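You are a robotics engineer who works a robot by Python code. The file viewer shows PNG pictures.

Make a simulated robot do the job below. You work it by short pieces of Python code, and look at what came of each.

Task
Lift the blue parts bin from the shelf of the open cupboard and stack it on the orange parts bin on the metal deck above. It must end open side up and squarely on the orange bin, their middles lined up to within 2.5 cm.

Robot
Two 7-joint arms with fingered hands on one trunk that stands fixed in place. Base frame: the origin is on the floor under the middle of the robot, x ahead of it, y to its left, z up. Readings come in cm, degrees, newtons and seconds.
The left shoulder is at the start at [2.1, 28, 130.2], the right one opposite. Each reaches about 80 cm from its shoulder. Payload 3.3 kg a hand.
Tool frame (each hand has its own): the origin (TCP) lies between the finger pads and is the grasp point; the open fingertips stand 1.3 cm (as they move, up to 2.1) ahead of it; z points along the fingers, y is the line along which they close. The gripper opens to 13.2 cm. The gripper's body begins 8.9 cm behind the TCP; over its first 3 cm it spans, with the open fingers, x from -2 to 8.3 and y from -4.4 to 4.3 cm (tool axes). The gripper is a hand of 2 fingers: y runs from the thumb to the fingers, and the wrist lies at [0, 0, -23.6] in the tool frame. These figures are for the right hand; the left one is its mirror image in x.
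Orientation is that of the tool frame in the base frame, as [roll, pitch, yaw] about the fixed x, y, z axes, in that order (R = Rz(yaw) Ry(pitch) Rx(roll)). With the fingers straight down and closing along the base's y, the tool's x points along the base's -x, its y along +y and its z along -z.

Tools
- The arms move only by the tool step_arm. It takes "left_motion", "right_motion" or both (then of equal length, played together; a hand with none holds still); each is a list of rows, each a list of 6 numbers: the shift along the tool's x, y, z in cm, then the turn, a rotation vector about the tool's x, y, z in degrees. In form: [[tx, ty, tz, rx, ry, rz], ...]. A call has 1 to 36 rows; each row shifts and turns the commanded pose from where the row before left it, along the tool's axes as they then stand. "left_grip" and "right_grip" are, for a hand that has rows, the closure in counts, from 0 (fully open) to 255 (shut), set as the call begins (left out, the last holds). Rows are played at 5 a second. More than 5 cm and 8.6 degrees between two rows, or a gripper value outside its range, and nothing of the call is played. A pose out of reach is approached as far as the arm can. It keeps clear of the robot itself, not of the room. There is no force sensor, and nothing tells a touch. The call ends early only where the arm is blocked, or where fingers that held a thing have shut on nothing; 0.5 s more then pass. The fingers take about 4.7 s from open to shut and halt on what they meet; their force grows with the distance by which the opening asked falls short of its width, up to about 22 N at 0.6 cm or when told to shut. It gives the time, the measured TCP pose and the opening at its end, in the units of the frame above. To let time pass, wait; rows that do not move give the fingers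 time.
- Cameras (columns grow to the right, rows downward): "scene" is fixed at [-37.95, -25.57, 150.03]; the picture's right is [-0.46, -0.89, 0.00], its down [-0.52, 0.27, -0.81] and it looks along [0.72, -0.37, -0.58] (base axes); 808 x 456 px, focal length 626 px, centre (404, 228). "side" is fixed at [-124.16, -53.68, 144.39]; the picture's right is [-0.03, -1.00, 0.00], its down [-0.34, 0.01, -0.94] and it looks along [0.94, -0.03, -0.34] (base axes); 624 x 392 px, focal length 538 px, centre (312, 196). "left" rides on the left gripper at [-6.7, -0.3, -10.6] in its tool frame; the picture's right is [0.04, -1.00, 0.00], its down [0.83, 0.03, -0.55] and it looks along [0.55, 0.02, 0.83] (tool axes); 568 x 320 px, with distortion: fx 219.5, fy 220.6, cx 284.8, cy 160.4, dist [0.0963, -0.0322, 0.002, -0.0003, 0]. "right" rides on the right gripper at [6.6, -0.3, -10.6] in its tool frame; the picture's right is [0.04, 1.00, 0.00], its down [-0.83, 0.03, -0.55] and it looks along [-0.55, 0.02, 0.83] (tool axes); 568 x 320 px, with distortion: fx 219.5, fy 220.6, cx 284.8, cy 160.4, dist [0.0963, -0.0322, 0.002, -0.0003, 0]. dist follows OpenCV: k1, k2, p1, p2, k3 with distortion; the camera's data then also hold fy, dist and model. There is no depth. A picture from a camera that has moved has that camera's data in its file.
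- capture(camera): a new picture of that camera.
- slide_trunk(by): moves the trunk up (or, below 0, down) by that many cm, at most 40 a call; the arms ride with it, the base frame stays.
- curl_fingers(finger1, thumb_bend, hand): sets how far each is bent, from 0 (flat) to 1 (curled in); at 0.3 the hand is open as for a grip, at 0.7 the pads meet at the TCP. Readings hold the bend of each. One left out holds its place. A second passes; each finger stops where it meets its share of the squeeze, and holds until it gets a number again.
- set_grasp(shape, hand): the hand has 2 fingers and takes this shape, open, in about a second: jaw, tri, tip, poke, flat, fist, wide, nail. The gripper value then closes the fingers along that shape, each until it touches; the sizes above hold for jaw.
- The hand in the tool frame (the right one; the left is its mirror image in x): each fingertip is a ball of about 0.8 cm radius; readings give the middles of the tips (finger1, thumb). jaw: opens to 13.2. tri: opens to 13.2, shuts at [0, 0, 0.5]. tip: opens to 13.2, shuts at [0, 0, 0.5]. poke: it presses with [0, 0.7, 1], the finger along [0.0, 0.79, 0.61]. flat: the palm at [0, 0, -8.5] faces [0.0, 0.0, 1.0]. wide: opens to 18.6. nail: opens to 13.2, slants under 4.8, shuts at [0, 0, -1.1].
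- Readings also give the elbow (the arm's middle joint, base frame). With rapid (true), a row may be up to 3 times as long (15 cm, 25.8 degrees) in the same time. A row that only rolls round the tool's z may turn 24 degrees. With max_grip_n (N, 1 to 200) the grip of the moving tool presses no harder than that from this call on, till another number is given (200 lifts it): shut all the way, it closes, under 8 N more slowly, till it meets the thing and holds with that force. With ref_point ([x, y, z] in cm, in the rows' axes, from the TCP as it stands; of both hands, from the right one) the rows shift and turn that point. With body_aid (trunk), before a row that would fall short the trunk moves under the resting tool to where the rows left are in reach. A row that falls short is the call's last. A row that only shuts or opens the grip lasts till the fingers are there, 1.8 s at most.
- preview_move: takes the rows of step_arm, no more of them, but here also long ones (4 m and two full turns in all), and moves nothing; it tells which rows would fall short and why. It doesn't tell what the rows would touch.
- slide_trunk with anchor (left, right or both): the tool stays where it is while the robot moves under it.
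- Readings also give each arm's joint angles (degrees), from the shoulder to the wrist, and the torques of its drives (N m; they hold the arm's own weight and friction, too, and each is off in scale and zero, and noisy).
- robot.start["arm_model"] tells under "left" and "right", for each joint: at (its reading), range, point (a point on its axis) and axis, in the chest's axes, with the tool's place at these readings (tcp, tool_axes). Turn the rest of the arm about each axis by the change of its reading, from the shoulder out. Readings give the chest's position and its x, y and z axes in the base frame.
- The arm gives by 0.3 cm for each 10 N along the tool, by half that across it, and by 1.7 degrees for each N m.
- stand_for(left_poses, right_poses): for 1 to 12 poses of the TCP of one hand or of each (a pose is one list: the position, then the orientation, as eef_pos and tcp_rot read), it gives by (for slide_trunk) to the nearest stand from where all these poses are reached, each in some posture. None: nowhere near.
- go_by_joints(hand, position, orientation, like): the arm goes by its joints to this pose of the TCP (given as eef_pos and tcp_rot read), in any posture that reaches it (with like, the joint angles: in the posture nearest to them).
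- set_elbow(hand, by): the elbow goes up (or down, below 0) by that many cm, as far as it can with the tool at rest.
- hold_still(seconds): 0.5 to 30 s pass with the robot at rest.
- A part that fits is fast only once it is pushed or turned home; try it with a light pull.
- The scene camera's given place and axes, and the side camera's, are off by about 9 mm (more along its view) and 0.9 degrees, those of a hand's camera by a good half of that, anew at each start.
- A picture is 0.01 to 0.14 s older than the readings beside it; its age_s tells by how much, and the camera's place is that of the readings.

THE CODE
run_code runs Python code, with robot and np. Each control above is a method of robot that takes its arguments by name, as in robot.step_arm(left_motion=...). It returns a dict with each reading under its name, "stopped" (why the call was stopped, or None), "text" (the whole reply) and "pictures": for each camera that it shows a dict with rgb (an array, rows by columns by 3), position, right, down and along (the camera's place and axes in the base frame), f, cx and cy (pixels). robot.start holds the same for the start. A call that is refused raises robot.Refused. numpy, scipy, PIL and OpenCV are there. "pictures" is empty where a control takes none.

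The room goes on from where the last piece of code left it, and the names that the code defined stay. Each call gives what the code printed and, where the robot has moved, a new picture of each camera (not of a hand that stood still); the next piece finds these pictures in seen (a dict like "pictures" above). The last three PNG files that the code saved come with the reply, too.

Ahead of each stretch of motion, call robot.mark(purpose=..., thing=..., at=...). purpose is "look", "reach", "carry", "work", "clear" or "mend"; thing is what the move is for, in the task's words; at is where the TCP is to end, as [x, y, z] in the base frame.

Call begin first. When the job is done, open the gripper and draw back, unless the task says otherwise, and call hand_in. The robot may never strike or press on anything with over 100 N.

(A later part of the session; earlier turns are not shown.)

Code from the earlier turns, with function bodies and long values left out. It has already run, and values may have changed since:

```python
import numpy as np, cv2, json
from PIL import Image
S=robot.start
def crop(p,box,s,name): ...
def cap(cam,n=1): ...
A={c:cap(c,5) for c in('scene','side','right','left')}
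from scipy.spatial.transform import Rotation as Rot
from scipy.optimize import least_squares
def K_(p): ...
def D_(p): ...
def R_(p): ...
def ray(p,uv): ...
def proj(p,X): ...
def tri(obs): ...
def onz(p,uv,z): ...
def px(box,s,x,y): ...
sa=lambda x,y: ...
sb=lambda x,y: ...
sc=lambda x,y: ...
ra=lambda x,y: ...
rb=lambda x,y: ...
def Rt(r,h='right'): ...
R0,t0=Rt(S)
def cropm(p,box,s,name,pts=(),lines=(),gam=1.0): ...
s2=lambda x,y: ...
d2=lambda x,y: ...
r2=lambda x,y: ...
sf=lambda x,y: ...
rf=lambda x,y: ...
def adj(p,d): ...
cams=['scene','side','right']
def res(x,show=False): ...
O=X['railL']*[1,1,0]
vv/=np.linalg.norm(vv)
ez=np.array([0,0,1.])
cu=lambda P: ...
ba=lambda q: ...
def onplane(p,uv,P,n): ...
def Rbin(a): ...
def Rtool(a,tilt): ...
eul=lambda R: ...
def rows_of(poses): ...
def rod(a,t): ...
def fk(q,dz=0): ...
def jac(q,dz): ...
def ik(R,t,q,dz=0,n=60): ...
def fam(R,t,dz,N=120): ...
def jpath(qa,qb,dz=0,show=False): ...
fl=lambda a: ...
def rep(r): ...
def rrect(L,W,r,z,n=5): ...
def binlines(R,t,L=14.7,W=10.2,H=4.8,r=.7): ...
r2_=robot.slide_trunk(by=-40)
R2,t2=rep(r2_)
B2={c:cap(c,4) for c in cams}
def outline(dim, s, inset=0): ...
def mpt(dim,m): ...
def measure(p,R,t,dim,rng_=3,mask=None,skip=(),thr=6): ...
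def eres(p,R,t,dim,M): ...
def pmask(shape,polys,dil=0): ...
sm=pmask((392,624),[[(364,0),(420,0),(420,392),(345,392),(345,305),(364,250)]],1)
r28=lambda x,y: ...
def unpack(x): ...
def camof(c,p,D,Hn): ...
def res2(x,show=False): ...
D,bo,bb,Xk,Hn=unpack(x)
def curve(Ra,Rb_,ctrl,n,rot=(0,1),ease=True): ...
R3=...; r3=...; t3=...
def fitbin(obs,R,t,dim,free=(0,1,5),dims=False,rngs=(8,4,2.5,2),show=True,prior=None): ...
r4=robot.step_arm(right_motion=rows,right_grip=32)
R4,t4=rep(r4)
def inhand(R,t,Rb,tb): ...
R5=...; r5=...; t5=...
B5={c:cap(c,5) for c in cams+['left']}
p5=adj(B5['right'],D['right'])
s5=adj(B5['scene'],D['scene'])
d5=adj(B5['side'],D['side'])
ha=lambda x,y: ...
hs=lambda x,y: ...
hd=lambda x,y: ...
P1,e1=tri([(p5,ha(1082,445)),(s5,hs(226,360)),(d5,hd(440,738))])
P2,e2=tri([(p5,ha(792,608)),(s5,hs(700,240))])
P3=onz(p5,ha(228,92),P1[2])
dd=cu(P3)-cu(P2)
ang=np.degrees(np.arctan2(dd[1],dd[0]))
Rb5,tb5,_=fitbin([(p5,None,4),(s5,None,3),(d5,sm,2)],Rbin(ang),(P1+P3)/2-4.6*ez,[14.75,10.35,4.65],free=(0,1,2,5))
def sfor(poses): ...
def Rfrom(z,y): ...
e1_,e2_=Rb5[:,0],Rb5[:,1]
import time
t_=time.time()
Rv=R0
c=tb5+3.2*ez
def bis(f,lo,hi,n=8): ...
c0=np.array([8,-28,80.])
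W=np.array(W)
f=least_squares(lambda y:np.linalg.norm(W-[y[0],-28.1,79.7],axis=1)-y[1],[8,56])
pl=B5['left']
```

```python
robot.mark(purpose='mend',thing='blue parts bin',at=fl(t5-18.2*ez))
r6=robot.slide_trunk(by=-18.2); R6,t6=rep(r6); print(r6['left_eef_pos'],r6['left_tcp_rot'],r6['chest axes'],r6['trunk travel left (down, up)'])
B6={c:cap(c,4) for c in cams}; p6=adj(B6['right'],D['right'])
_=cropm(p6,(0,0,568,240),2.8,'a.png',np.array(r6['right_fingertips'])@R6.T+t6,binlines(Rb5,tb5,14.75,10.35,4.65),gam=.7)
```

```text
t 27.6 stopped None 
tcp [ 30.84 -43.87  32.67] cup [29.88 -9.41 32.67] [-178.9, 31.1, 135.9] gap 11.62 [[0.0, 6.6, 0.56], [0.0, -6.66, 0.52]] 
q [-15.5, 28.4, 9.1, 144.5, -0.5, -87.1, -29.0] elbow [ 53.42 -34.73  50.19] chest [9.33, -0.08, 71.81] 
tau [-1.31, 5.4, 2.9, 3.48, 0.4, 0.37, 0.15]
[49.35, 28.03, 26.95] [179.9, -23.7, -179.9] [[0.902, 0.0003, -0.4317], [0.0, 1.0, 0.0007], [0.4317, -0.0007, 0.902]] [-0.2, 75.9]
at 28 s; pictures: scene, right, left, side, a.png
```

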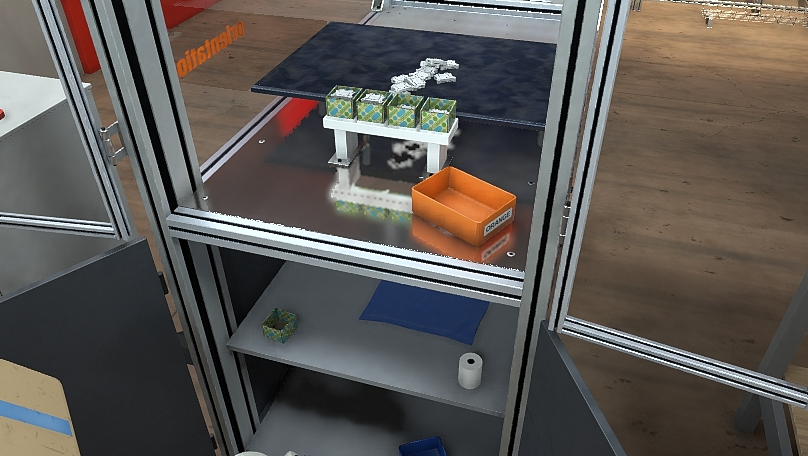

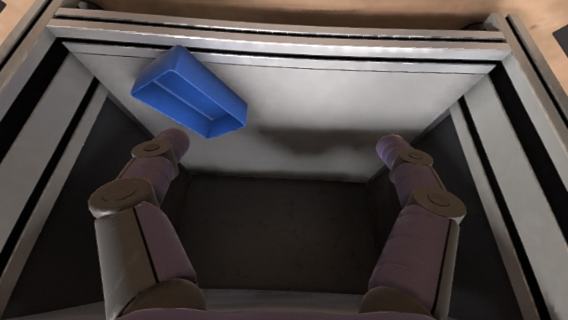

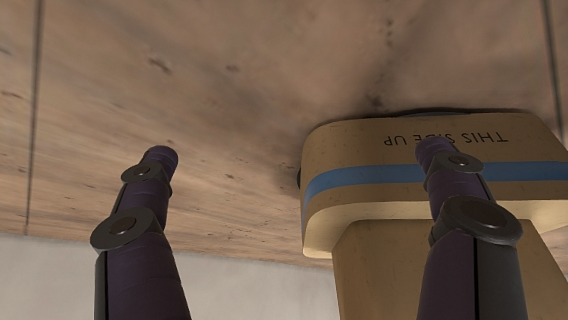

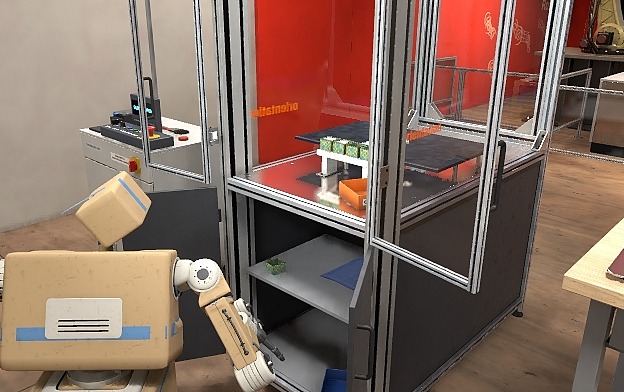

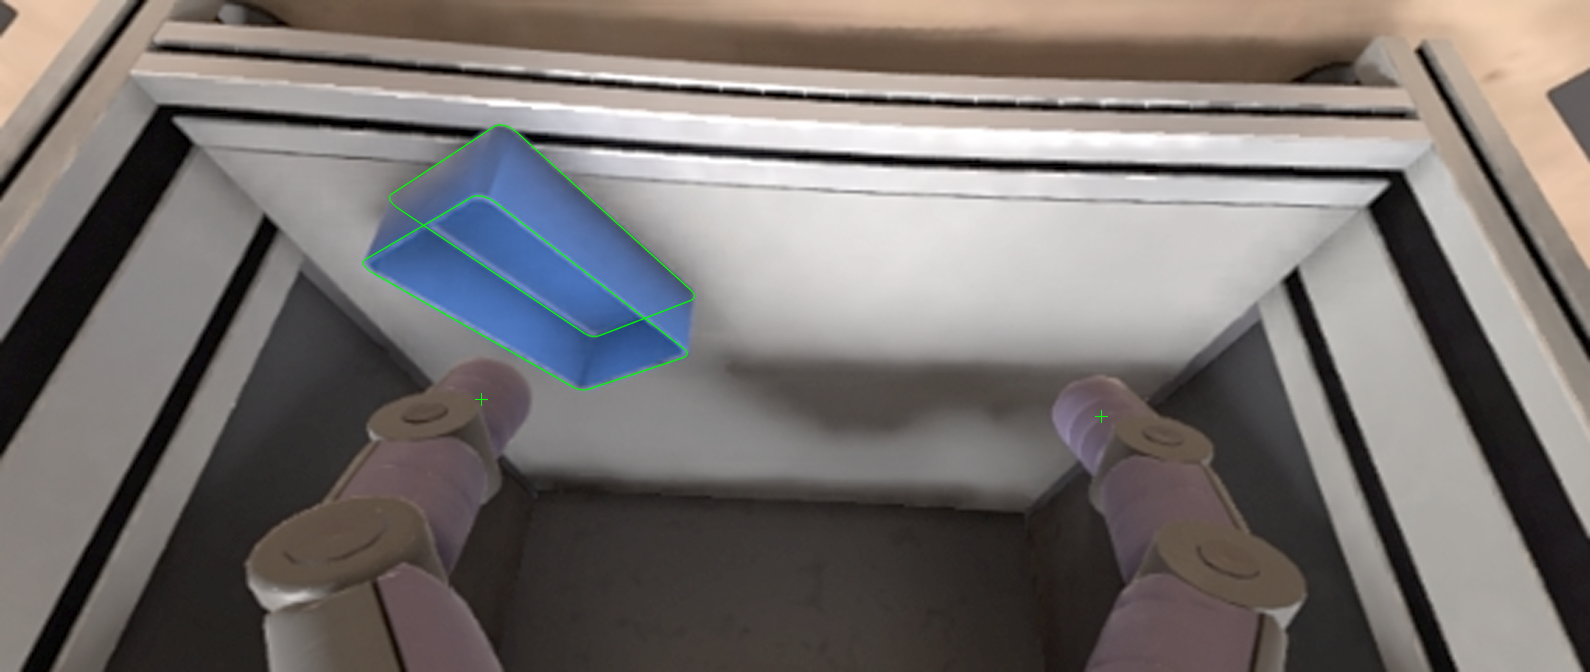

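```python
DIM=np.array([14.75,10.35,4.65])
Rb6,tb6,_=fitbin([(p6,None,4),(p5,None,4)],Rb5,tb5,DIM,free=(0,1,2,5),rngs=(3,2))
for nm,uv,xx in(('j2',r28(335,540),1.34),('j2',r28(1229,558),1.34),('j3',r28(425,412),1.11),('j3',r28(1164,436),1.11)):
    print(nm,R6.T@(onplane(p6,uv,t6+xx*R6[:,0],R6[:,0])-t6))
def Rgrip(Rb,tilt,lean):
    R=np.c_[[-1,0,0],[0,1,0],[0,0,-1]]
    return Rb@Rot.from_euler('x',lean,degrees=True).as_matrix()@Rot.from_euler('y',tilt,degrees=True).as_matrix()@R
TL,LN=12,7
Rg=Rgrip(Rb6,TL,LN); tg=tb6+2.75*ez-.5*Rg[:,2]; print('z in bin',Rb6.T@Rg[:,2])
tpre=tg+7*Rb6[:,0]+4.8*ez
CH=np.array(r6['chest position']); CA=np.array(r6['chest axes']).T
print(fk(np.array(r6['right_joint angles']))[1],t6)
def showarm(L,dz=0):
    for q in L: print('   ',q.round(0),[cu(p).round(1) for p in fk(q,dz)[2][3:6]])
print('grasp'); L=fam(Rg,tg,0,60); showarm(L)
print('out'); L=fam(Rg,ba([48,-12,20]),0,60)
path=curve(R6,Rg,[t6,ba([40,-8,28]),tpre+5*Rb6[:,0]+4*ez,tpre],26,rot=(0,1))
rows=rows_of(path); print(np.linalg.norm(np.array(rows)[:,3:],axis=1).max())
print(np.array([np.r_[cu(t),cu(t-23.6*R[:,2]),cu(t+R@[8.3,0,-12])] for R,t in path[::2]]))
print(robot.preview_move(right_motion=rows_of(path+[(Rg,tg)]))['text'])
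CH=np.array(S['chest position']); CA=np.array(S['chest axes']).T
Rp=Rgrip(bo[0],TL,LN); tp=bo[1]+(4.7+2.75)*ez-.5*Rp[:,2]
for dz in(-18,-8): print('place',dz); L=fam(Rp,tp,dz,60); showarm(L,dz)
for dz in(-8,0,8): print('out high',dz); L=fam(Rp,ba([46,-11,92]),dz,60)
```

```text
9.7,  46.7]), array([44.2, -2.3, 39.1]), array([45.4,  4.4, 37.4])]
    [ 44.  22.  69.  49.   7. -63.  24.] [array([ 35.6, -18.8,  46.9]), array([42.1, -1.5, 39.3]), array([45.4,  4.4, 37.4])]
    [ 53.  22.  77.  45.  26. -58.  -2.] [array([ 33.6, -16.5,  48.5]), array([40.4,  0.5, 40.4]), array([45.4,  4.4, 37.4])]
    [ 61.  25.  91.  39.  39. -47. -26.] [array([ 33.1, -13.8,  51. ]), array([40.4,  2.5, 42. ]), array([45.4,  4.4, 37.4])]
    [ 71.  33. 116.  34.  46. -27. -53.] [array([ 34.4, -11.2,  54.1]), array([42.5,  3.9, 43.8]), array([45.4,  4.4, 37.4])]
    [ 79.  41. 147.  38.  42.  -6. -83.] [array([36.2, -9.7, 56.8]), array([45. ,  3.3, 44.4]), array([45.4,  4.4, 37.4])]
out
   [ 146.  147. -143.  109.  -47.  -36.  147.] elbow [ 59. -36.  57.]
   [ -66.  104.  -14.  110.   27.  -30. -165.] elbow [ 48. -10.  68.]
   [-55.  65.  16. 111. -13. -28. 169.] elbow [ 60. -24.  67.]
   [-33.  32.  37. 108. -48. -36. 146.] elbow [ 58. -36.  57.]
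   [ -1.   6.  73. 103. -84. -57. 121.] elbow [ 46. -39.  45.]
   [ 30.  -3.  76. 103.  84. -93. -59.] elbow [ 32. -32.  42.]
   [ 35. -10.  88. 109.  42. -90. -29.] elbow [ 28. -33.  43.]
   [  74.   23.  130.  104.   82.  -55. -126.] elbow [ 29. -12.  53.]
   [  90.   41.  147.  107.   62.  -42. -140.] elbow [34. -8. 60.]
7.926657396019416
[[ 29.88  -9.41  32.67  29.66 -21.61  52.87  29.9  -22.72  38.66]
 [ 30.64  -9.3   32.32  30.16 -21.4   52.58  29.92 -22.56  38.37]
 [ 32.01  -9.03  31.7   31.09 -20.91  52.07  29.96 -22.07  37.89]
 [ 33.87  -8.55  30.85  32.41 -20.05  51.4   30.08 -21.04  37.37]
 [ 36.09  -7.82  29.83  34.1  -18.74  50.66  30.39 -19.25  36.89]
 [ 38.52  -6.84  28.69  36.11 -16.99  49.86  31.06 -16.62  36.52]
 [ 41.03  -5.6   27.45  38.43 -14.85  49.01  32.25 -13.24  36.25]
 [ 43.46  -4.15  26.15  40.94 -12.45  48.1   34.03  -9.33  36.01]
 [ 45.66  -2.53  24.81  43.49  -9.96  47.1   36.34  -5.22  35.7 ]
 [ 47.49  -0.8   23.43  45.85  -7.52  46.    38.91  -1.25  35.23]
 [ 48.75   0.93  22.07  47.74  -5.27  44.82  41.33   2.29  34.56]
 [ 49.29   2.5   20.79  48.89  -3.38  43.64  43.14   5.14  33.75]
 [ 49.19   3.65  19.79  49.26  -2.06  42.69  44.1    7.08  33.03]
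 [ 48.91   4.23  19.26  49.24  -1.42  42.17  44.45   8.03  32.62]]
every row is in reach
right fingertips at the last pose, as now bent (base frame): [[32.4, -75.0, 14.4], [35.1, -62.0, 12.8]]
place -18
   [ -43.  127.  -37.   46.   16.   60. -156.] elbow [ 47. -15. 122.]
   [ -66.  117.  -27.   14.   56.   70. -119.] elbow [ 49. -13. 115.]
   [-43. 125. -17.  44. -24.  60. 172.] elbow [ 47. -14. 122.]
   [-51. 124.  -2.  34. -45.  60. 154.] elbow [ 46. -13. 120.]
   [ 96.  65.   1.   2. -54. -84.  60.] elbow [ 49. -14. 116.]
   [  61.   51.   28.   47.   17. -110.   -2.] elbow [ 44. -13. 106.]
   [  71.   58.   39.   28.  -51. -104.   54.] elbow [ 47. -13. 110.]
   [  62.   51.   42.   45.  -22. -109.   29.] elbow [ 45. -13. 106.]
   [ 124.   58.  140.   26.   52.   63. -124.] elbow [ 48. -14. 118.]
   [ 138.   53.  147.   48.    6.   60. -164.] elbow [ 47. -15. 123.]
    [ -43.  127.  -37.   46.   16.   60. -156.] [array([ 47. , -14.6, 122.5]), array([ 52.1,   4.3, 118.3]), array([ 51.8,  11. , 116. ])]
    [ -66.  117.  -27.   14.   56.   70. -119.] [array([ 49.1, -13.4, 114.9]), array([ 55.9,   5.3, 116.7]), array([ 51.8,  11. , 116. ])]
    [-43. 125. -17.  44. -24.  60. 172.] [array([ 47.1, -14.4, 122. ]), array([ 48.9,   5.2, 118.9]), array([ 51.8,  11. , 116. ])]
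    [-51. 124.  -2.  34. -45.  60. 154.] [array([ 46.1, -13.5, 120. ]), array([ 47.5,   6.4, 119.3]), array([ 51.8,  11. , 116. ])]
    [ 96.  65.   1.   2. -54. -84.  60.] [array([ 49.2, -13.7, 116.3]), array([ 55.7,   5.2, 115.1]), array([ 51.8,  11. , 116. ])]
    [  61.   51.   28.   47.   17. -110.   -2.] [array([ 44.2, -12.7, 106. ]), array([ 48.4,   5.6, 112.9]), array([ 51.8,  11. , 116. ])]
    [  71.   58.   39.   28.  -51. -104.   54.] [array([ 47.4, -12.9, 109.7]), array([ 54.8,   5.5, 112.7]), array([ 51.8,  11. , 116. ])]
    [  62.   51.   42.   45.  -22. -109.   29.] [array([ 44.8, -12.8, 106.2]), array([ 51.8,   4.9, 112.3]), array([ 51.8,  11. , 116. ])]
    [ 124.   58.  140.   26.   52.   63. -124.] [array([ 48.2, -13.6, 118. ]), array([ 55.3,   5.1, 117.7]), array([ 51.8,  11. , 116. ])]
    [ 138.   53.  147.   48.    6.   60. -164.] [array([ 47. , -14.7, 122.8]), array([ 51.2,   4.4, 118.4]), array([ 51.8,  11. , 116. ])]
place -8
   [  99.   60. -147.   20.  -53.   52.  142.] elbow [ 45. -12. 122.]
   [ -62.  122.  -25.   44.   18.   50. -156.] elbow [ 47. -13. 127.]
   [ -59.  120.  -15.   46.   -2.   50. -172.] elbow [ 48. -13. 127.]
   [-63. 117.   5.  41. -29.  49. 165.] elbow [ 48. -13. 126.]
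   [ 74.  64.   9.   2. -52. -69.  57.] elbow [ 49. -13. 121.]
   [ 64.  48.  32.  27.  49. -88. -34.] elbow [ 43. -12. 116.]
   [ 82.  53.  33.   2.  51. -69. -39.] elbow [ 44. -12. 122.]
   [ 52.  46.  37.  42.  28. -97. -14.] elbow [ 43. -14. 112.]
   [ 51.  54.  47.  32. -45. -92.  48.] elbow [ 47. -14. 114.]
   [ 47.  46.  48.  46.  -7. -98.  15.] elbow [ 44. -14. 111.]
    [  99.   60. -147.   20.  -53.   52.  142.] [array([ 44.9, -12.1, 122.1]), array([ 47.4,   7.6, 120.4]), array([ 51.8,  11. , 116. ])]
    [ -62.  122.  -25.   44.   18.   50. -156.] [array([ 47. , -13. , 126.8]), array([ 52.3,   4.8, 119.4]), array([ 51.8,  11. , 116. ])]
    [ -59.  120.  -15.   46.   -2.   50. -172.] [array([ 47.5, -13.2, 127.2]), array([ 50.7,   5. , 119.6]), array([ 51.8,  11. , 116. ])]
    [-63. 117.   5.  41. -29.  49. 165.] [array([ 47.7, -13.1, 125.9]), array([ 49. ,   6. , 120.1]), array([ 51.8,  11. , 116. ])]
    [ 74.  64.   9.   2. -52. -69.  57.] [array([ 48.8, -13.2, 121.5]), array([ 55.5,   5.1, 116.9]), array([ 51.8,  11. , 116. ])]
    [ 64.  48.  32.  27.  49. -88. -34.] [array([ 42.5, -12.4, 116.1]), array([ 45.7,   7.3, 116.4]), array([ 51.8,  11. , 116. ])]
    [ 82.  53.  33.   2.  51. -69. -39.] [array([ 44.5, -12.1, 122.3]), array([ 46.2,   7.6, 118.7]), array([ 51.8,  11. , 116. ])]
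    [ 52.  46.  37.  42.  28. -97. -14.] [array([ 43.1, -13.7, 112.1]), array([ 47.2,   5.8, 114.7]), array([ 51.8,  11. , 116. ])]
    [ 51.  54.  47.  32. -45. -92.  48.] [array([ 47.3, -14. , 113.8]), array([ 54.4,   4.7, 114.1]), array([ 51.8,  11. , 116. ])]
    [ 47.  46.  48.  46.  -7. -98.  15.] [array([ 44.3, -14.4, 110.8]), array([ 50.4,   4.4, 113.8]), array([ 51.8,  11. , 116. ])]
out high -8
out high 0
   [ 129.  126. -126.  121.  -84.  -23.  159.] elbow [ 64. -31. 120.]
   [ 46. 110. -89. 124. -34. -14. 168.] elbow [ 63. -24. 135.]
   [ 16. 112. -71. 124. -20. -13. 171.] elbow [ 60. -22. 139.]
   [-63.  59.  56. 122. -74. -20. 160.] elbow [ 65. -30. 123.]
   [  87.   25.  112.  121.   84.  -23. -168.] elbow [ 32. -13. 128.]
out high 8
   [ 126.  123. -147.  110.  -57.  -26.  146.] elbow [ 64. -30. 128.]
   [  65.   99. -120.  113.  -22.  -18.  161.] elbow [ 61. -22. 138.]
   [ 24.  97. -85. 113. -15. -17. 165.] elbow [ 60. -20. 139.]
   [-29. 102. -43. 113.  -4. -17. 170.] elbow [ 57. -18. 141.]
   [-47.  50.  36. 109. -66. -29. 142.] elbow [ 64. -32. 125.]
   [  -7.    8.   43.  108.   72. -108.  -40.] elbow [ 44. -38. 110.]
   [-33.  38.  45. 106. -84. -38. 135.] elbow [ 60. -34. 119.]
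   [   0.   -2.   58.  111.   41. -104.  -27.] elbow [ 39. -39. 109.]
   [   5.   -5.   67.  112.   23. -103.  -19.] elbow [ 37. -38. 109.]
   [  11.   -8.   77.  113.    2. -102.  -10.] elbow [ 34. -37. 110.]
   [  22.   -7.   95.  112.  -33. -103.    6.] elbow [ 31. -34. 111.]
   [  32.   -3.  111.  109.  -63. -107.   20.] elbow [ 30. -30. 113.]
   [  68.   20.  119.  106.   84.  -38. -152.] elbow [ 31. -15. 127.]
   [  39.    3.  122.  106.  -84. -112.   28.] elbow [ 30. -26. 115.]
   [170.  81. 123. 113.  -9. -17. 167.] elbow [ 58. -19. 140.]
   [  83.   30.  132.  109.   65.  -29. -160.] elbow [ 34. -12. 133.]
   [140.  75. 144. 113.   1. -17. 172.] elbow [ 55. -17. 141.]
   [ 103.   49.  145.  112.   36.  -20. -172.] elbow [ 43. -12. 140.]
at 28 s; pictures: scene, side
```

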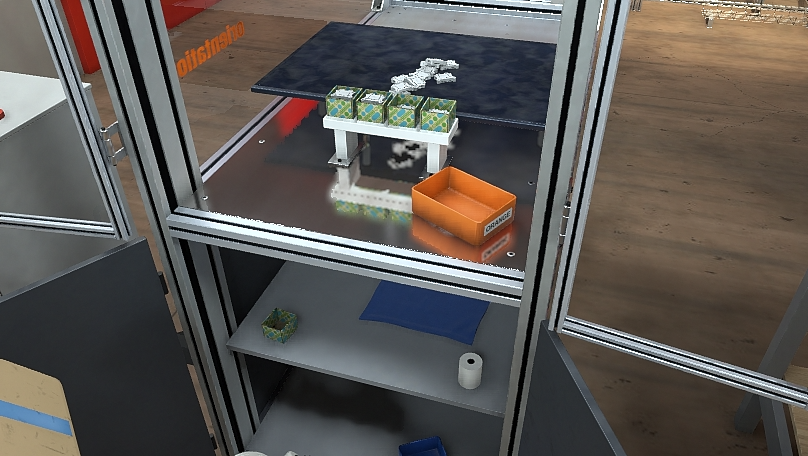

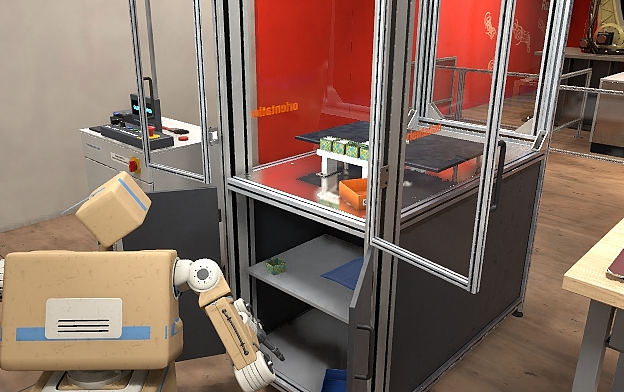

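```python
print(cu(tb6),Rb6.T@Rg[:,2])
for nm,uv,xx in(('j2',r28(335,540),1.34),('j2',r28(1229,558),1.34),('j3',r28(425,412),1.11),('j3',r28(1164,436),1.11)):
    print(nm,R6.T@(onplane(p6,uv,t6+xx*R6[:,0],R6[:,0])-t6))
robot.mark(purpose='mend',thing='blue parts bin',at=fl(tpre))
r7=robot.step_arm(right_motion=rows,right_grip=0); R7,t7=rep(r7); print('aim',cu(tpre),eul(Rg))
def setchest(r):
    global CH,CA
    CH=np.array(r['chest position']); CA=np.array(r['chest axes']).T
setchest(r7); showarm([np.array(r7['right_joint angles'])])
B7={c:cap(c,4) for c in cams}; p7=adj(B7['right'],D['right'])
_=cropm(p7,(0,0,568,240),2.8,'a.png',[],binlines(Rb6,tb6,*DIM),gam=.7)
```

```text
[45.06 10.2  11.22] [-0.21  0.12 -0.97]
j2 [ 1.34 -5.57 -5.28]
j2 [ 1.34  5.43 -5.2 ]
j3 [ 1.11 -6.27 -1.89]
j3 [ 1.11  6.29 -1.98]
t 33.2 stopped None 
tcp [ 26.9  -67.04  18.91] cup [49.01  4.25 18.91] [172.8, -11.8, -10.4] gap 13.1 [[-0.06, 7.36, 0.48], [-0.02, -7.46, 0.5]] 
q [50.6, 16.0, 81.3, 70.8, 52.5, -72.9, -34.4] elbow [ 31.89 -18.83  46.4 ] chest [9.27, -0.01, 71.89] 
tau [4.39, 10.7, -2.88, 3.55, -0.3, 0.03, 0.09]
aim [48.91  4.23 19.26] [172.85 -11.91 -10.44]
    [ 51.  16.  81.  71.  52. -73. -34.] [array([ 31.9, -18.9,  46.9]), array([42.7, -2.2, 44.4]), array([49.4, -1.7, 42.3])]
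at 33 s; pictures: scene, right, side, a.png
```

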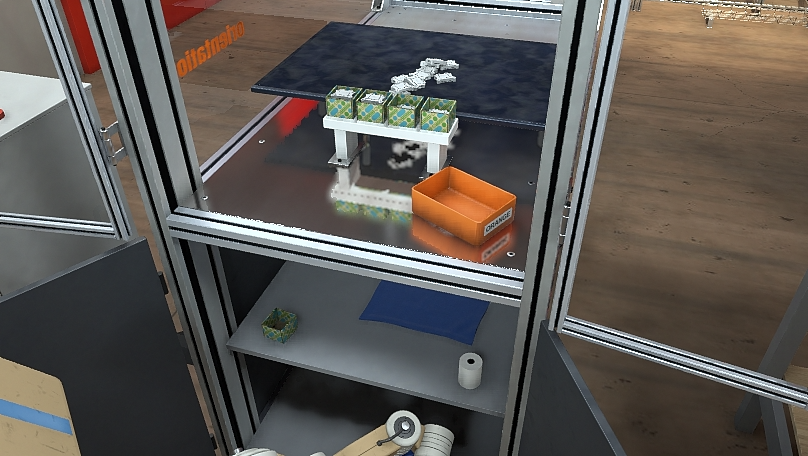

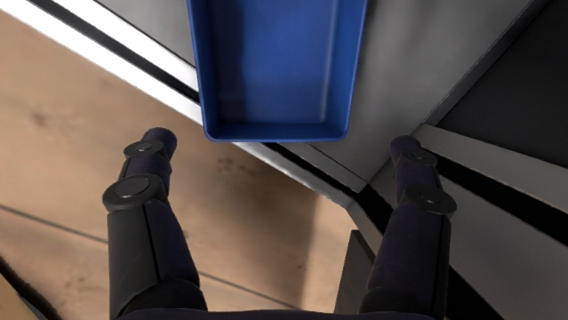

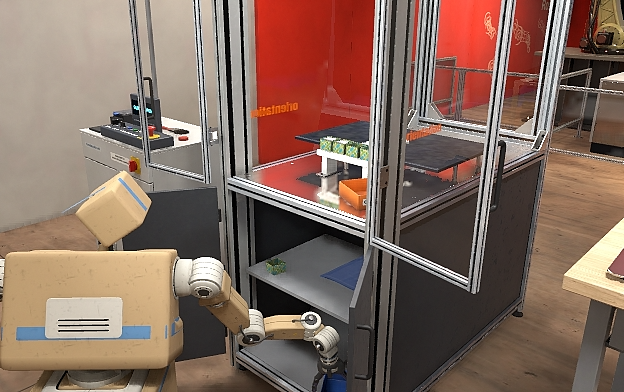

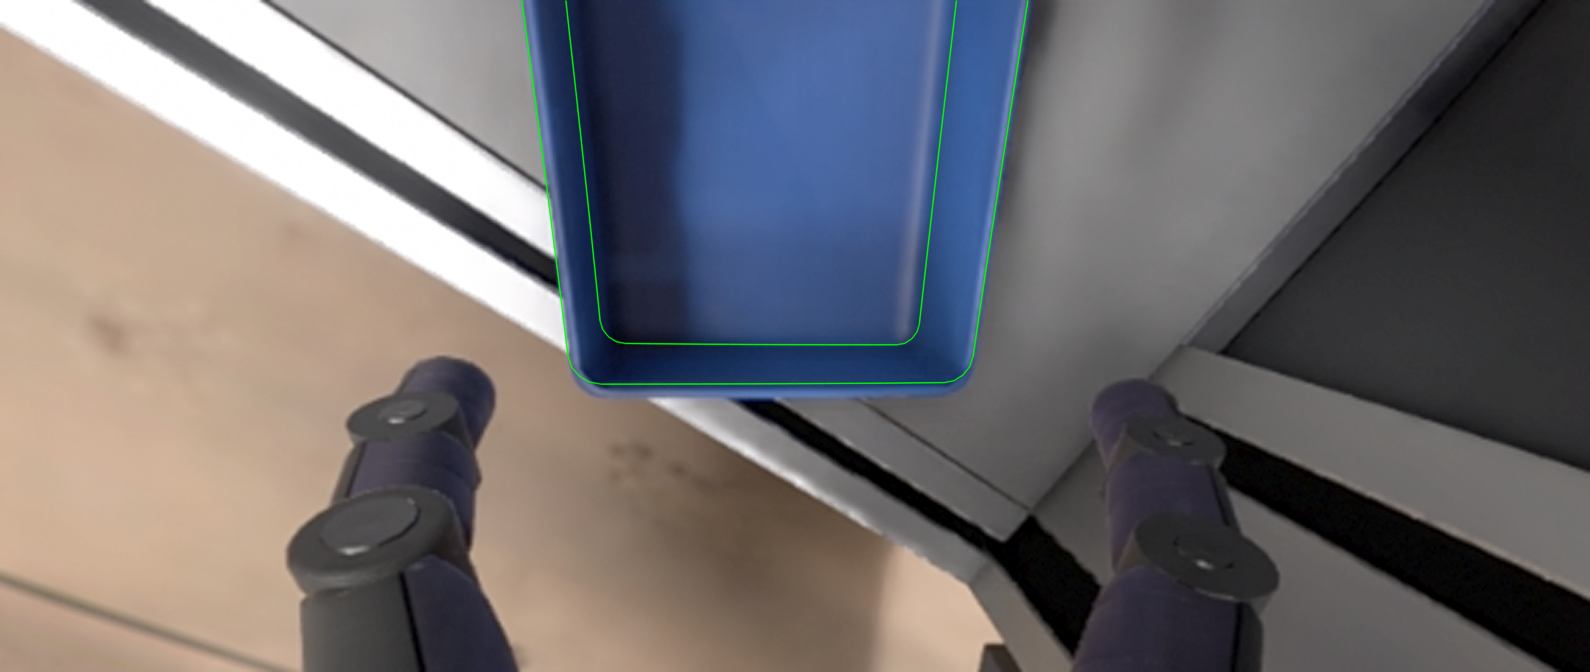

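```python
def follow(q,path,sub=2):
    q=np.array(q,float); Rq,tq,_,_=fk(q); off=tq-path[0][1]; dR=Rq@path[0][0].T; Q=[q]
    for R,t in path[1:]:
        q,e=ik(dR@R,t+off,q); Q.append(q)
    return np.array(Q),e
setchest(r6); print(follow(r6['right_joint angles'],path)[0][-1],r7['right_joint angles'])
setchest(r4); print(follow(r4['right_joint angles'],curve(R4,R5,[t4,t5],20))[0][-1],r5['right_joint angles'])
print(follow(r2_['right_joint angles'],curve(R2,R3,[t2,ba([29,3,57.2]),t3-9*R3[:,2],t3],20))[0][-1],r3['right_joint angles'])
setchest(r7)
def cyl(P,a,r,h0,h1):
    b=np.cross(a,[.3,.5,.8]); b/=np.linalg.norm(b); c=np.cross(a,b); an=np.linspace(0,2*np.pi,25)[:,None]
    return [P+h*a+r*(np.cos(an)*b+np.sin(an)*c) for h in np.linspace(h0,h1,5)]
off7=t7-fk(np.array(r7['right_joint angles']))[1]
def hous(q,off=off7):
    R,t,Ps,As=fk(np.array(q)); Ps=Ps+off
    return cyl(Ps[4],As[4],3.5,-4.3,4.3),cyl(Ps[5],As[5],3.5,-4.3,4.3)
def clr(q):
    return [np.min(np.hypot(np.maximum(0,6.8-cu(np.vstack(H))[:,1]),np.maximum(0,np.abs(cu(np.vstack(H))[:,2]-45.8)-.85))).round(1) for H in hous(q)]
print('shelf underside',cu(onplane(adj(B2['right'],D['right']),r28(700,330),ba([0,6.8,0]),vv)),cu(onplane(adj(B2['right'],D['right']),r28(700,358),ba([0,6.8,0]),vv)))
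Rb7,tb7,_=fitbin([(p7,None,7),(p6,None,4)],Rb6,tb6,DIM,free=(0,1,2,5),rngs=(7,4,3))
Rb7,tb7,_=fitbin([(p7,None,7)],Rb7,tb7,DIM,free=(0,1,5),rngs=(6,3))
Rg=Rgrip(Rb7,TL,LN); tg=tb7+2.75*ez-.5*Rg[:,2]
pa=curve(R7,Rg,[t7,tg+5*Rb7[:,0]+.3*ez,tg],9)
for q in follow(r7['right_joint angles'],pa)[0]: print(q.round(0),clr(q))
for q in fam(Rg,tg-off7,0,50): print(q.round(0),clr(q))
H=hous(r7['right_joint angles']); ls=[H[0][0],H[0][-1],H[1][0],H[1][-1]]
a=cropm(adj(B7['scene'],D['scene']),(340,390,480,456),8,None,[],ls); b=cropm(adj(B7['side'],D['side']),(240,300,380,392),8,None,[],ls)
Image.fromarray(np.vstack([a,b])).save('a.png')
```

```text
[ 51.8   16.46  81.98  70.5   55.02 -72.2  -37.72] [50.6, 16.0, 81.3, 70.8, 52.5, -72.9, -34.4]
[-16.1   40.59  -6.38 138.6   18.45 -91.57 -33.22] [-16.1, 40.8, -6.8, 138.5, 18.8, -91.2, -33.1]
[  28.6    10.36   30.88   89.7    19.35  -76.92 -101.4 ] [27.8, 11.2, 30.1, 90.3, 16.6, -77.5, -97.6]
shelf underside [33.12  6.8  45.02] [33.    6.8  46.61]
   {('t', 0): (7, 0.47), ('t', 1): (7, -0.97), ('t', 2): (8, 0.21)}
   {('b', 0): (12, 0.1), ('b', 1): (7, 0.12), ('r', 0): (14, -0.18), ('r', 1): (9, 0.32), ('t', 2): (14, 0.17), ('t', 3): (9, -0.02), ('v', -1, -1): (6, 0.09), ('v', 1, 1): (6, 0.33)}
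bin [45.08 10.13 11.26] [  0.     0.   -56.46] [14.75 10.35  4.65]
   {('t', 0): (5, 0.31), ('t', 1): (9, 0.01), ('t', 2): (8, 0.24)}
bin [45.13 10.06 11.26] [  0.     0.   -56.47] [14.75 10.35  4.65]
[ 51.  16.  81.  71.  52. -73. -34.] [np.float64(5.3), np.float64(4.4)]
[ 51.  16.  82.  70.  51. -72. -34.] [np.float64(5.2), np.float64(4.4)]
[ 52.  16.  84.  68.  49. -69. -33.] [np.float64(5.1), np.float64(4.2)]
[ 54.  17.  86.  65.  46. -66. -32.] [np.float64(5.0), np.float64(3.8)]
[ 55.  18.  87.  61.  44. -63. -30.] [np.float64(4.6), np.float64(3.4)]
[ 56.  19.  88.  57.  42. -60. -28.] [np.float64(4.0), np.float64(3.1)]
[ 57.  20.  88.  52.  40. -57. -26.] [np.float64(3.3), np.float64(2.9)]
[ 58.  22.  87.  49.  39. -55. -24.] [np.float64(2.5), np.float64(3.0)]
[ 59.  23.  87.  46.  38. -53. -23.] [np.float64(1.9), np.float64(3.1)]
[ 59.  23.  87.  44.  38. -52. -22.] [np.float64(1.6), np.float64(3.1)]
   [  80.   64. -138.   52.   -3.   11. -151.] elbow [43. -9. 61.]
   [  63.   67. -100.   50.  -19.    9. -172.] elbow [ 45. -11.  60.]
   [ 48.  66. -68.  47. -30.   4. 172.] elbow [ 46. -12.  59.]
   [ 36.  61. -37.  43. -40.  -4. 154.] elbow [ 47. -14.  57.]
   [ 29.  52.   3.  39. -47. -23. 127.] elbow [ 46. -16.  54.]
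   [ 28.  39.  38.  42. -42. -46.  95.] elbow [ 44. -19.  50.]
   [ 35.  26.  60.  50. -20. -62.  57.] elbow [ 40. -20.  47.]
   [ 49.  20.  74.  50.  21. -62.   5.] elbow [ 34. -18.  48.]
   [ 56.  22.  82.  46.  34. -56. -14.] elbow [ 33. -16.  49.]
   [ 65.  26.  98.  41.  44. -43. -37.] elbow [ 33. -13.  52.]
   [ 81.  41. 147.  42.  42.  -7. -86.] elbow [36. -9. 57.]
[  80.   64. -138.   52.   -3.   11. -151.] [np.float64(0.0), np.float64(3.6)]
[  63.   67. -100.   50.  -19.    9. -172.] [np.float64(0.0), np.float64(3.3)]
[ 48.  66. -68.  47. -30.   4. 172.] [np.float64(0.0), np.float64(3.2)]
[ 36.  61. -37.  43. -40.  -4. 154.] [np.float64(0.1), np.float64(3.1)]
[ 29.  52.   3.  39. -47. -23. 127.] [np.float64(0.7), np.float64(3.2)]
[ 28.  39.  38.  42. -42. -46.  95.] [np.float64(3.0), np.float64(3.4)]
[ 35.  26.  60.  50. -20. -62.  57.] [np.float64(5.6), np.float64(4.4)]
[ 49.  20.  74.  50.  21. -62.   5.] [np.float64(3.6), np.float64(3.3)]
[ 56.  22.  82.  46.  34. -56. -14.] [np.float64(2.0), np.float64(3.1)]
[ 65.  26.  98.  41.  44. -43. -37.] [np.float64(0.6), np.float64(3.1)]
[ 81.  41. 147.  42.  42.  -7. -86.] [np.float64(0.0), np.float64(3.5)]
at 33 s; pictures: a.png
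```

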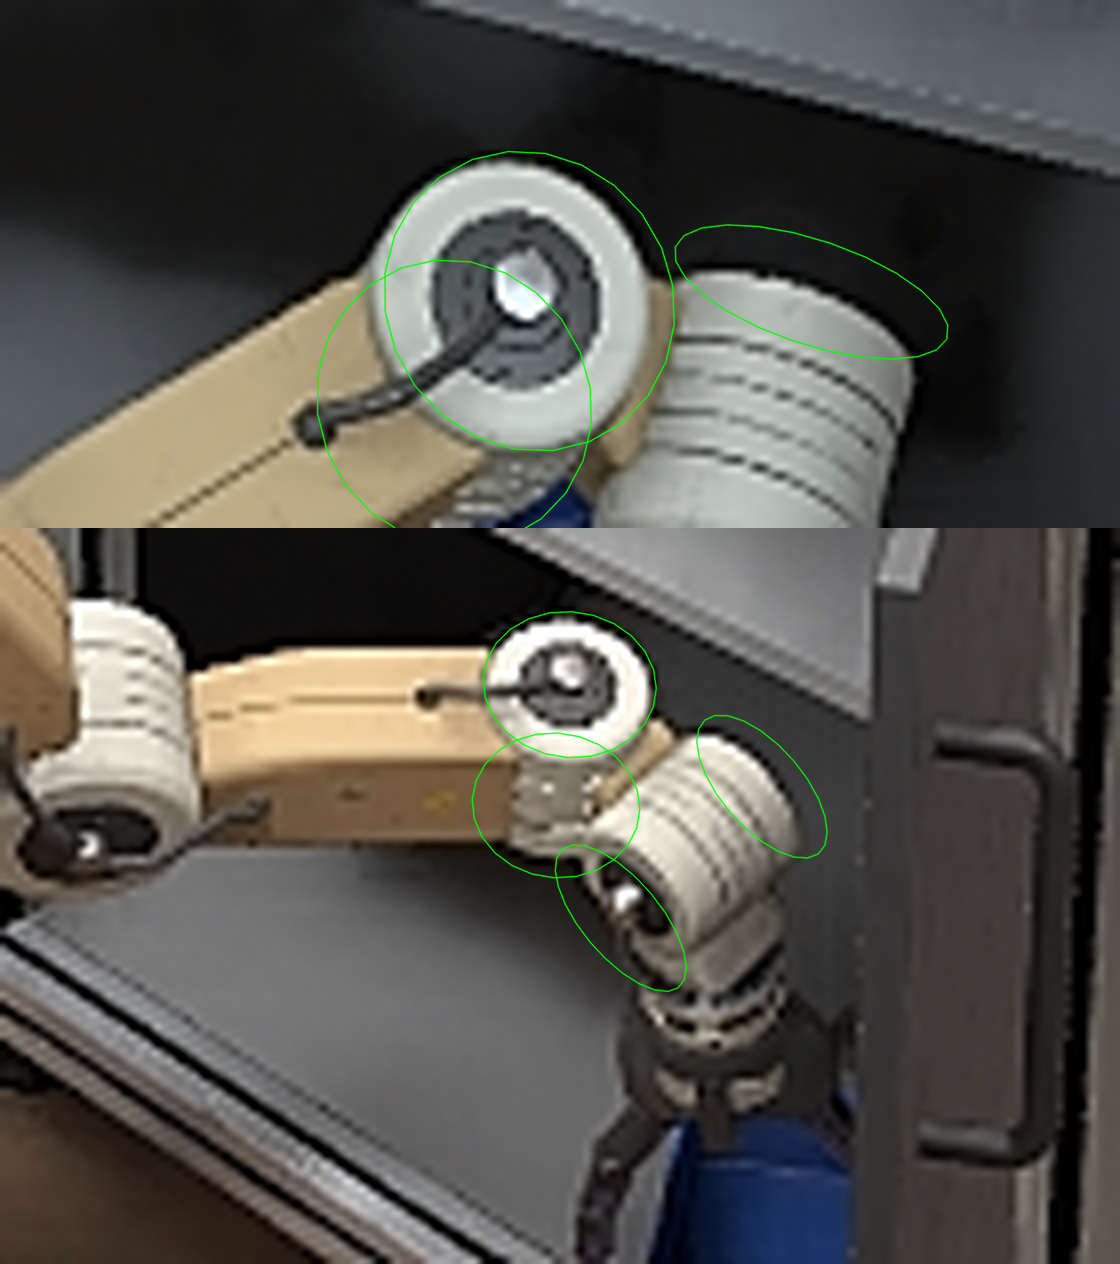

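```python
Rg=Rgrip(Rb7,TL,LN); tg=tb7+2.6*ez-.5*Rg[:,2]-.1*Rb7[:,0]
pa=curve(R7,Rg,[t7,tg+5*Rb7[:,0]+.5*ez,tg],8); rows=rows_of(pa)
pv=robot.preview_move(right_motion=rows); print(pv['text'])
if pv['text'].startswith('every row'):
    robot.mark(purpose='mend',thing='blue parts bin',at=fl(tg))
    r8=robot.step_arm(right_motion=rows); R8,t8=rep(r8); print('aim',cu(tg),eul(Rg),clr(r8['right_joint angles']))
    B8={c:cap(c,4) for c in cams}; p8=adj(B8['right'],D['right'])
    _=cropm(p8,(0,0,568,320),2.5,'a.png',np.array(r8['right_fingertips'])@R8.T+t8,binlines(Rb7,tb7,*DIM),gam=.7)
    print('tips in bin',(np.array(r8['right_fingertips'])@R8.T+t8-tb7)@Rb7)
```

```text
every row is in reach
right fingertips at the last pose, as now bent (base frame): [[32.3, -75.6, 14.8], [35.3, -61.1, 13.0]]
t 35.1 stopped None 
tcp [ 33.74 -68.39  14.35] cup [45.11 10.02 14.35] [172.8, -11.7, -10.4] gap 13.1 [[-0.06, 7.36, 0.48], [-0.02, -7.46, 0.5]] 
q [58.9, 23.2, 86.5, 43.4, 37.3, -51.7, -20.8] elbow [ 32.74 -14.82  49.93] chest [9.28, -0.02, 71.88] 
tau [5.58, 11.23, -2.71, 3.21, -0.42, -0.03, 0.09]
aim [45.08 10.02 14.34] [172.85 -11.91 -10.17] [np.float64(1.5), np.float64(3.3)]
tips in bin [[ 0.01  7.33  3.52]
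 [-0.09 -7.38  1.69]]
at 35 s; pictures: scene, right, side, a.png
```

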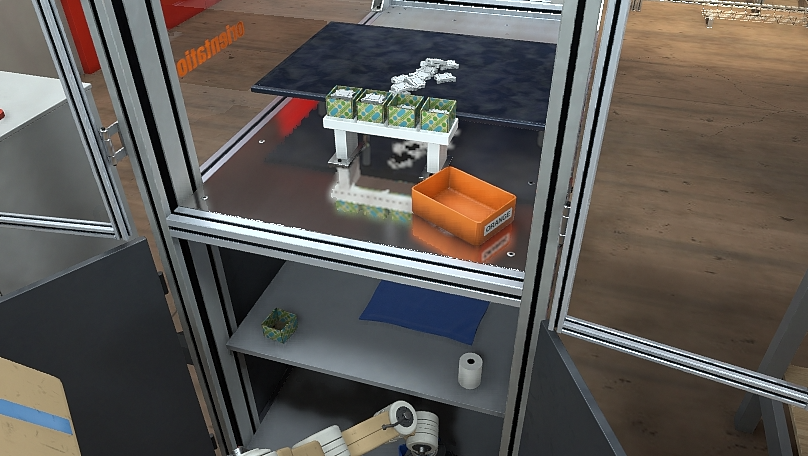

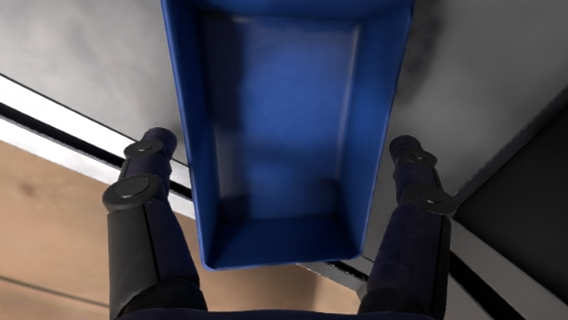

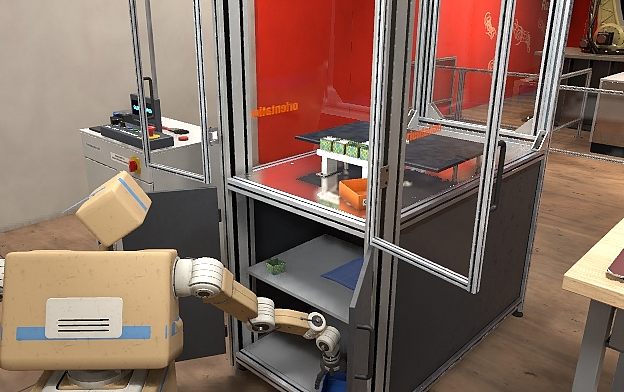

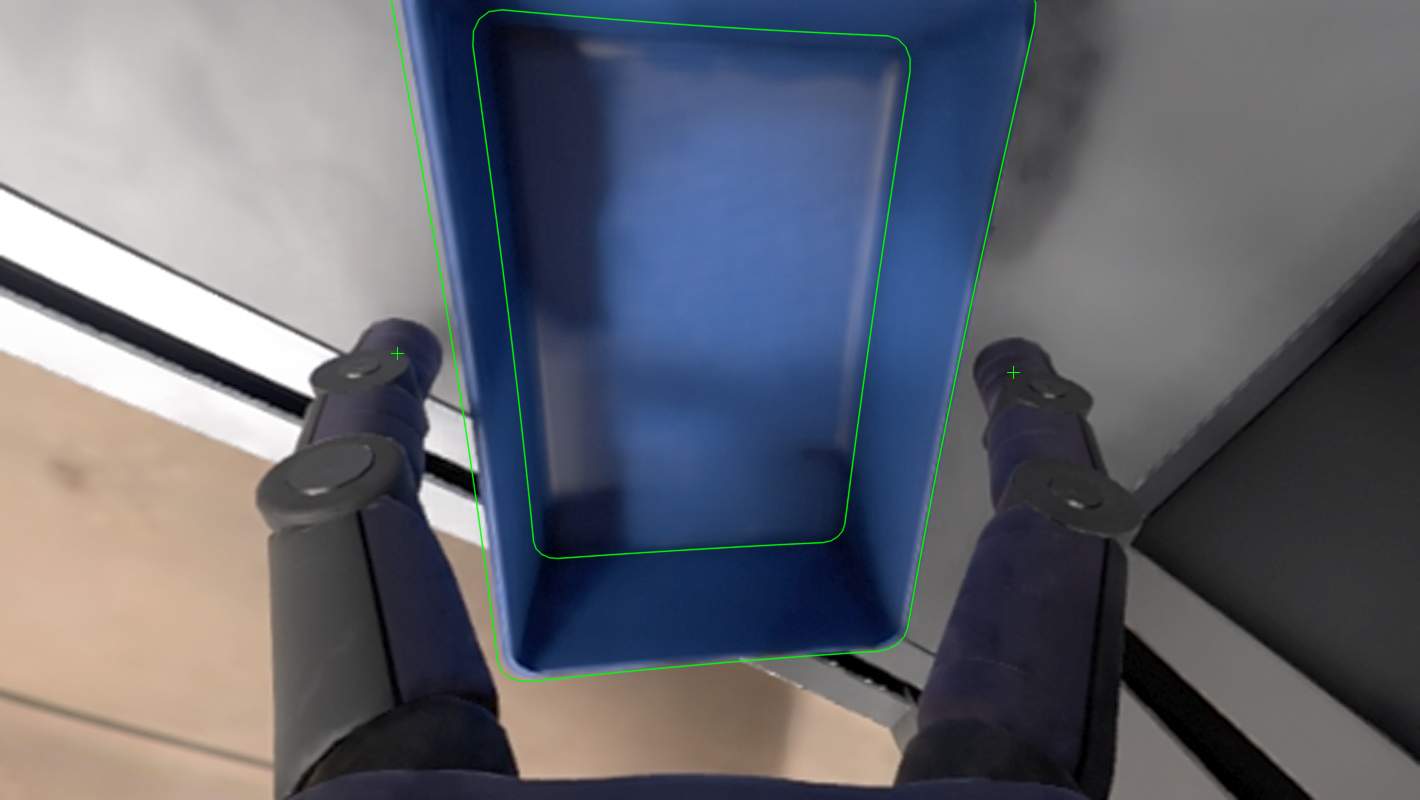

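```python
d=R8.T@(-.3*ez)
robot.mark(purpose='mend',thing='blue parts bin',at=fl(t8-.3*ez))
r9=robot.step_arm(right_motion=[[*map(float,d),0,0,0]]+[[0.]*6]*7,right_grip=255); R9,t9=rep(r9); print(r9['right_bend'])
B9={c:cap(c,4) for c in cams}; p9=adj(B9['right'],D['right'])
_=cropm(p9,(0,0,568,320),2.5,'a.png',np.array(r9['right_fingertips'])@R9.T+t9,binlines(Rb7,tb7,*DIM),gam=.6)
```

```text
t 37.2 stopped None 
tcp [ 33.81 -68.29  14.01] cup [44.99 10.   14.01] [172.9, -11.7, -10.4] gap 10.24 [[-0.03, 5.68, 0.56], [0.07, -5.92, 0.46]] 
q [58.8, 23.3, 86.9, 42.6, 36.6, -51.2, -20.4] elbow [ 32.81 -14.66  50.12] chest [9.28, -0.02, 71.88] 
tau [5.26, 12.43, -2.7, 2.75, -0.44, 0.3, 0.14]
[0.4, 0.39]
at 37 s; pictures: scene, right, side, a.png
```

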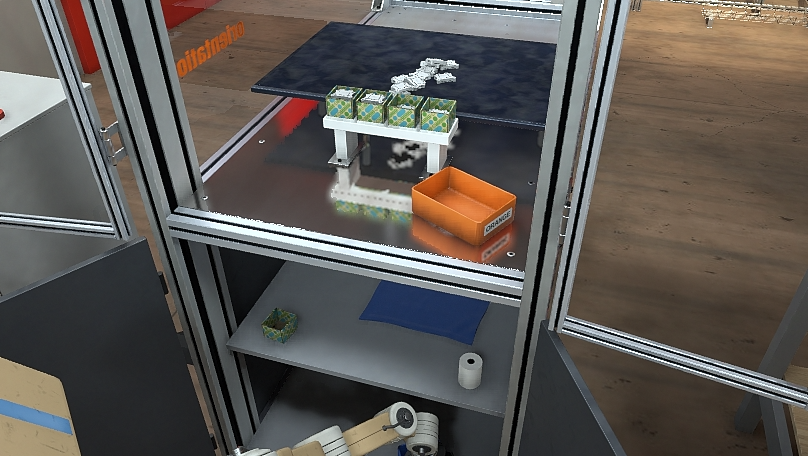

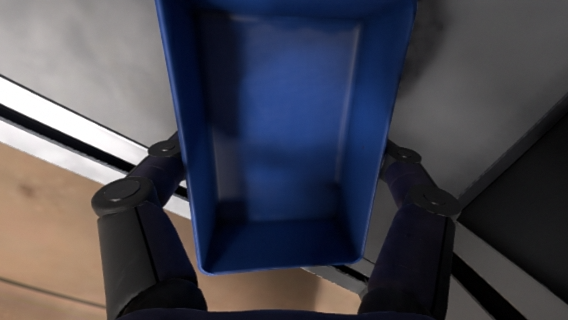

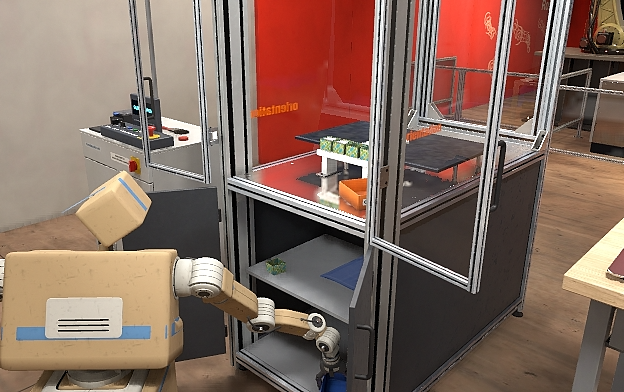

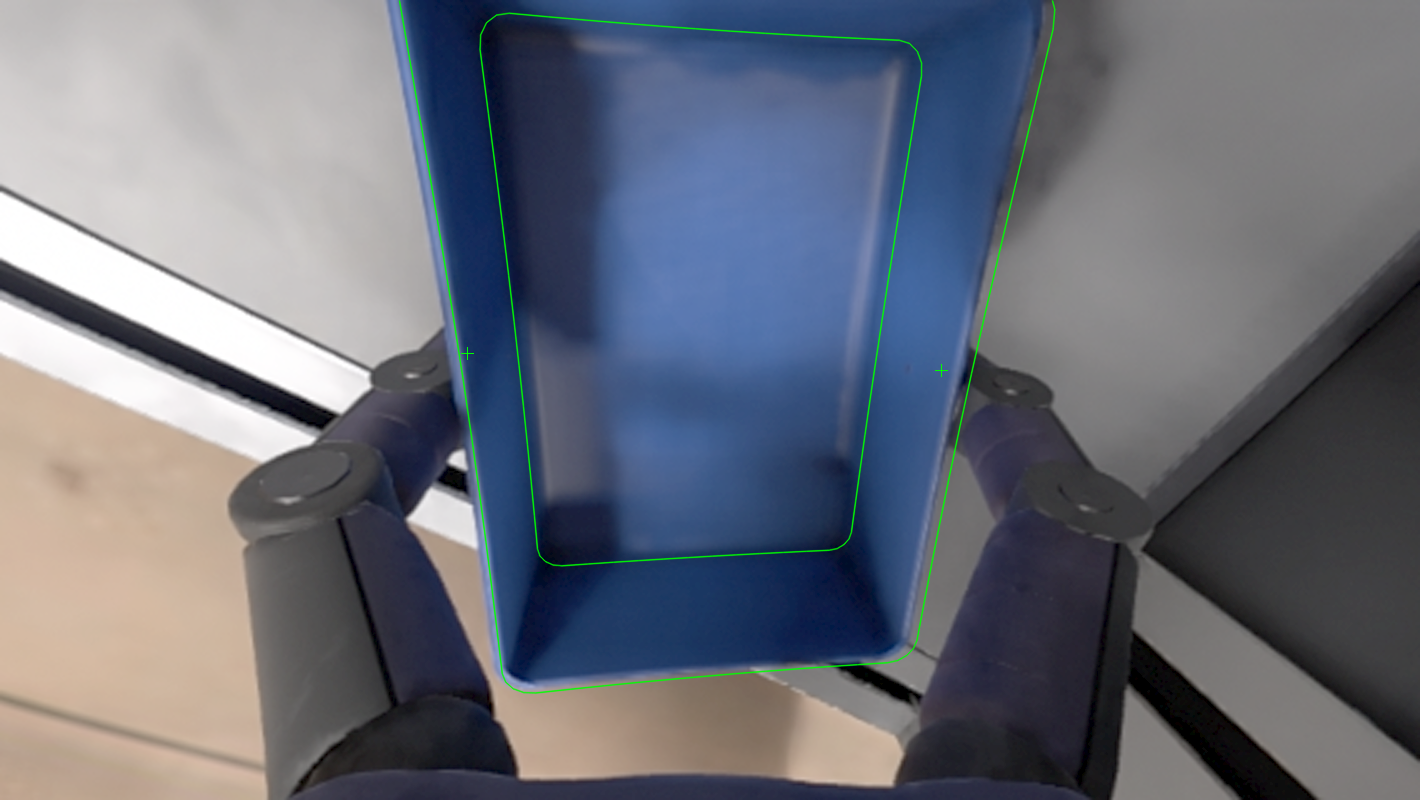

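```python
fm9=pmask((320,568),[[(140,140),(180,125),(192,170),(192,260),(205,320),(90,320)],[(383,132),(470,150),(470,320),(360,320),(372,250),(372,185)]],3)
Rb9,tb9,_=fitbin([(p9,fm9,9)],Rb7,tb7-.25*Rb7[:,1],DIM,free=range(6),rngs=(5,3,2)); Rin9,tin9=R9.T@Rb9,R9.T@(tb9-t9)
t10=ba([45.3,5.5,16.2]); pa=curve(R9,R9,[t9,t9+1.4*ez-.5*vv,t10],7)
print([clr(q) for q in follow(r9['right_joint angles'],pa)[0]])
robot.mark(purpose='carry',thing='blue parts bin',at=fl(t10))
r10=robot.step_arm(right_motion=rows_of(pa)); R10,t10=rep(r10)
B10={c:cap(c,4) for c in cams}; p10=adj(B10['right'],D['right'])
def chk(p,R,t,name='a.png'):
    Rb,tb,_=fitbin([(p,fm9,9)],R@Rin9,R@tin9+t,DIM,free=range(6),rngs=(5,3,2))
    print('slip',R.T@(tb-t)-tin9,Rot.from_matrix(Rin9.T@R.T@Rb).as_rotvec(degrees=True))
    cropm(p,(0,0,568,320),2.5,name,[],binlines(R@Rin9,R@tin9+t,*DIM)[1:],gam=.6); return Rb,tb
_=chk(p10,R10,t10)
```

```text
{('t', 0): (6, -0.02), ('t', 1): (9, -0.13), ('t', 2): (8, 0.07)}
bin [45.04  9.95 11.1 ] [  1.74   1.22 -56.8 ] [14.75 10.35  4.65]
[[np.float64(1.6), np.float64(3.6)], [np.float64(1.7), np.float64(3.3)], [np.float64(2.2), np.float64(2.8)], [np.float64(2.8), np.float64(2.4)], [np.float64(3.5), np.float64(2.5)], [np.float64(4.2), np.float64(3.1)], [np.float64(4.8), np.float64(3.6)], [np.float64(5.2), np.float64(3.9)]]
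t 39.0 stopped None 
tcp [ 30.23 -65.41  16.19] cup [45.5   5.44 16.19] [172.7, -11.7, -10.4] gap 10.04 [[-0.03, 5.68, 0.56], [0.07, -5.92, 0.46]] 
q [55.1, 13.2, 84.3, 66.0, 46.3, -63.8, -30.1] elbow [ 29.5  -18.21  47.26] chest [9.28, -0.01, 71.88] 
tau [4.83, 10.89, -3.56, 3.25, -0.26, 0.02, 0.15]
   {('t', 0): (7, 0.1), ('t', 1): (9, -0.03), ('t', 2): (7, -0.13)}
bin [45.63  5.4  13.37] [  1.02   1.14 -55.82] [14.75 10.35  4.65]
slip [-0.01  0.08 -0.09] [-0.93 -0.06  1.02]
at 39 s; pictures: scene, right, side, a.png
```

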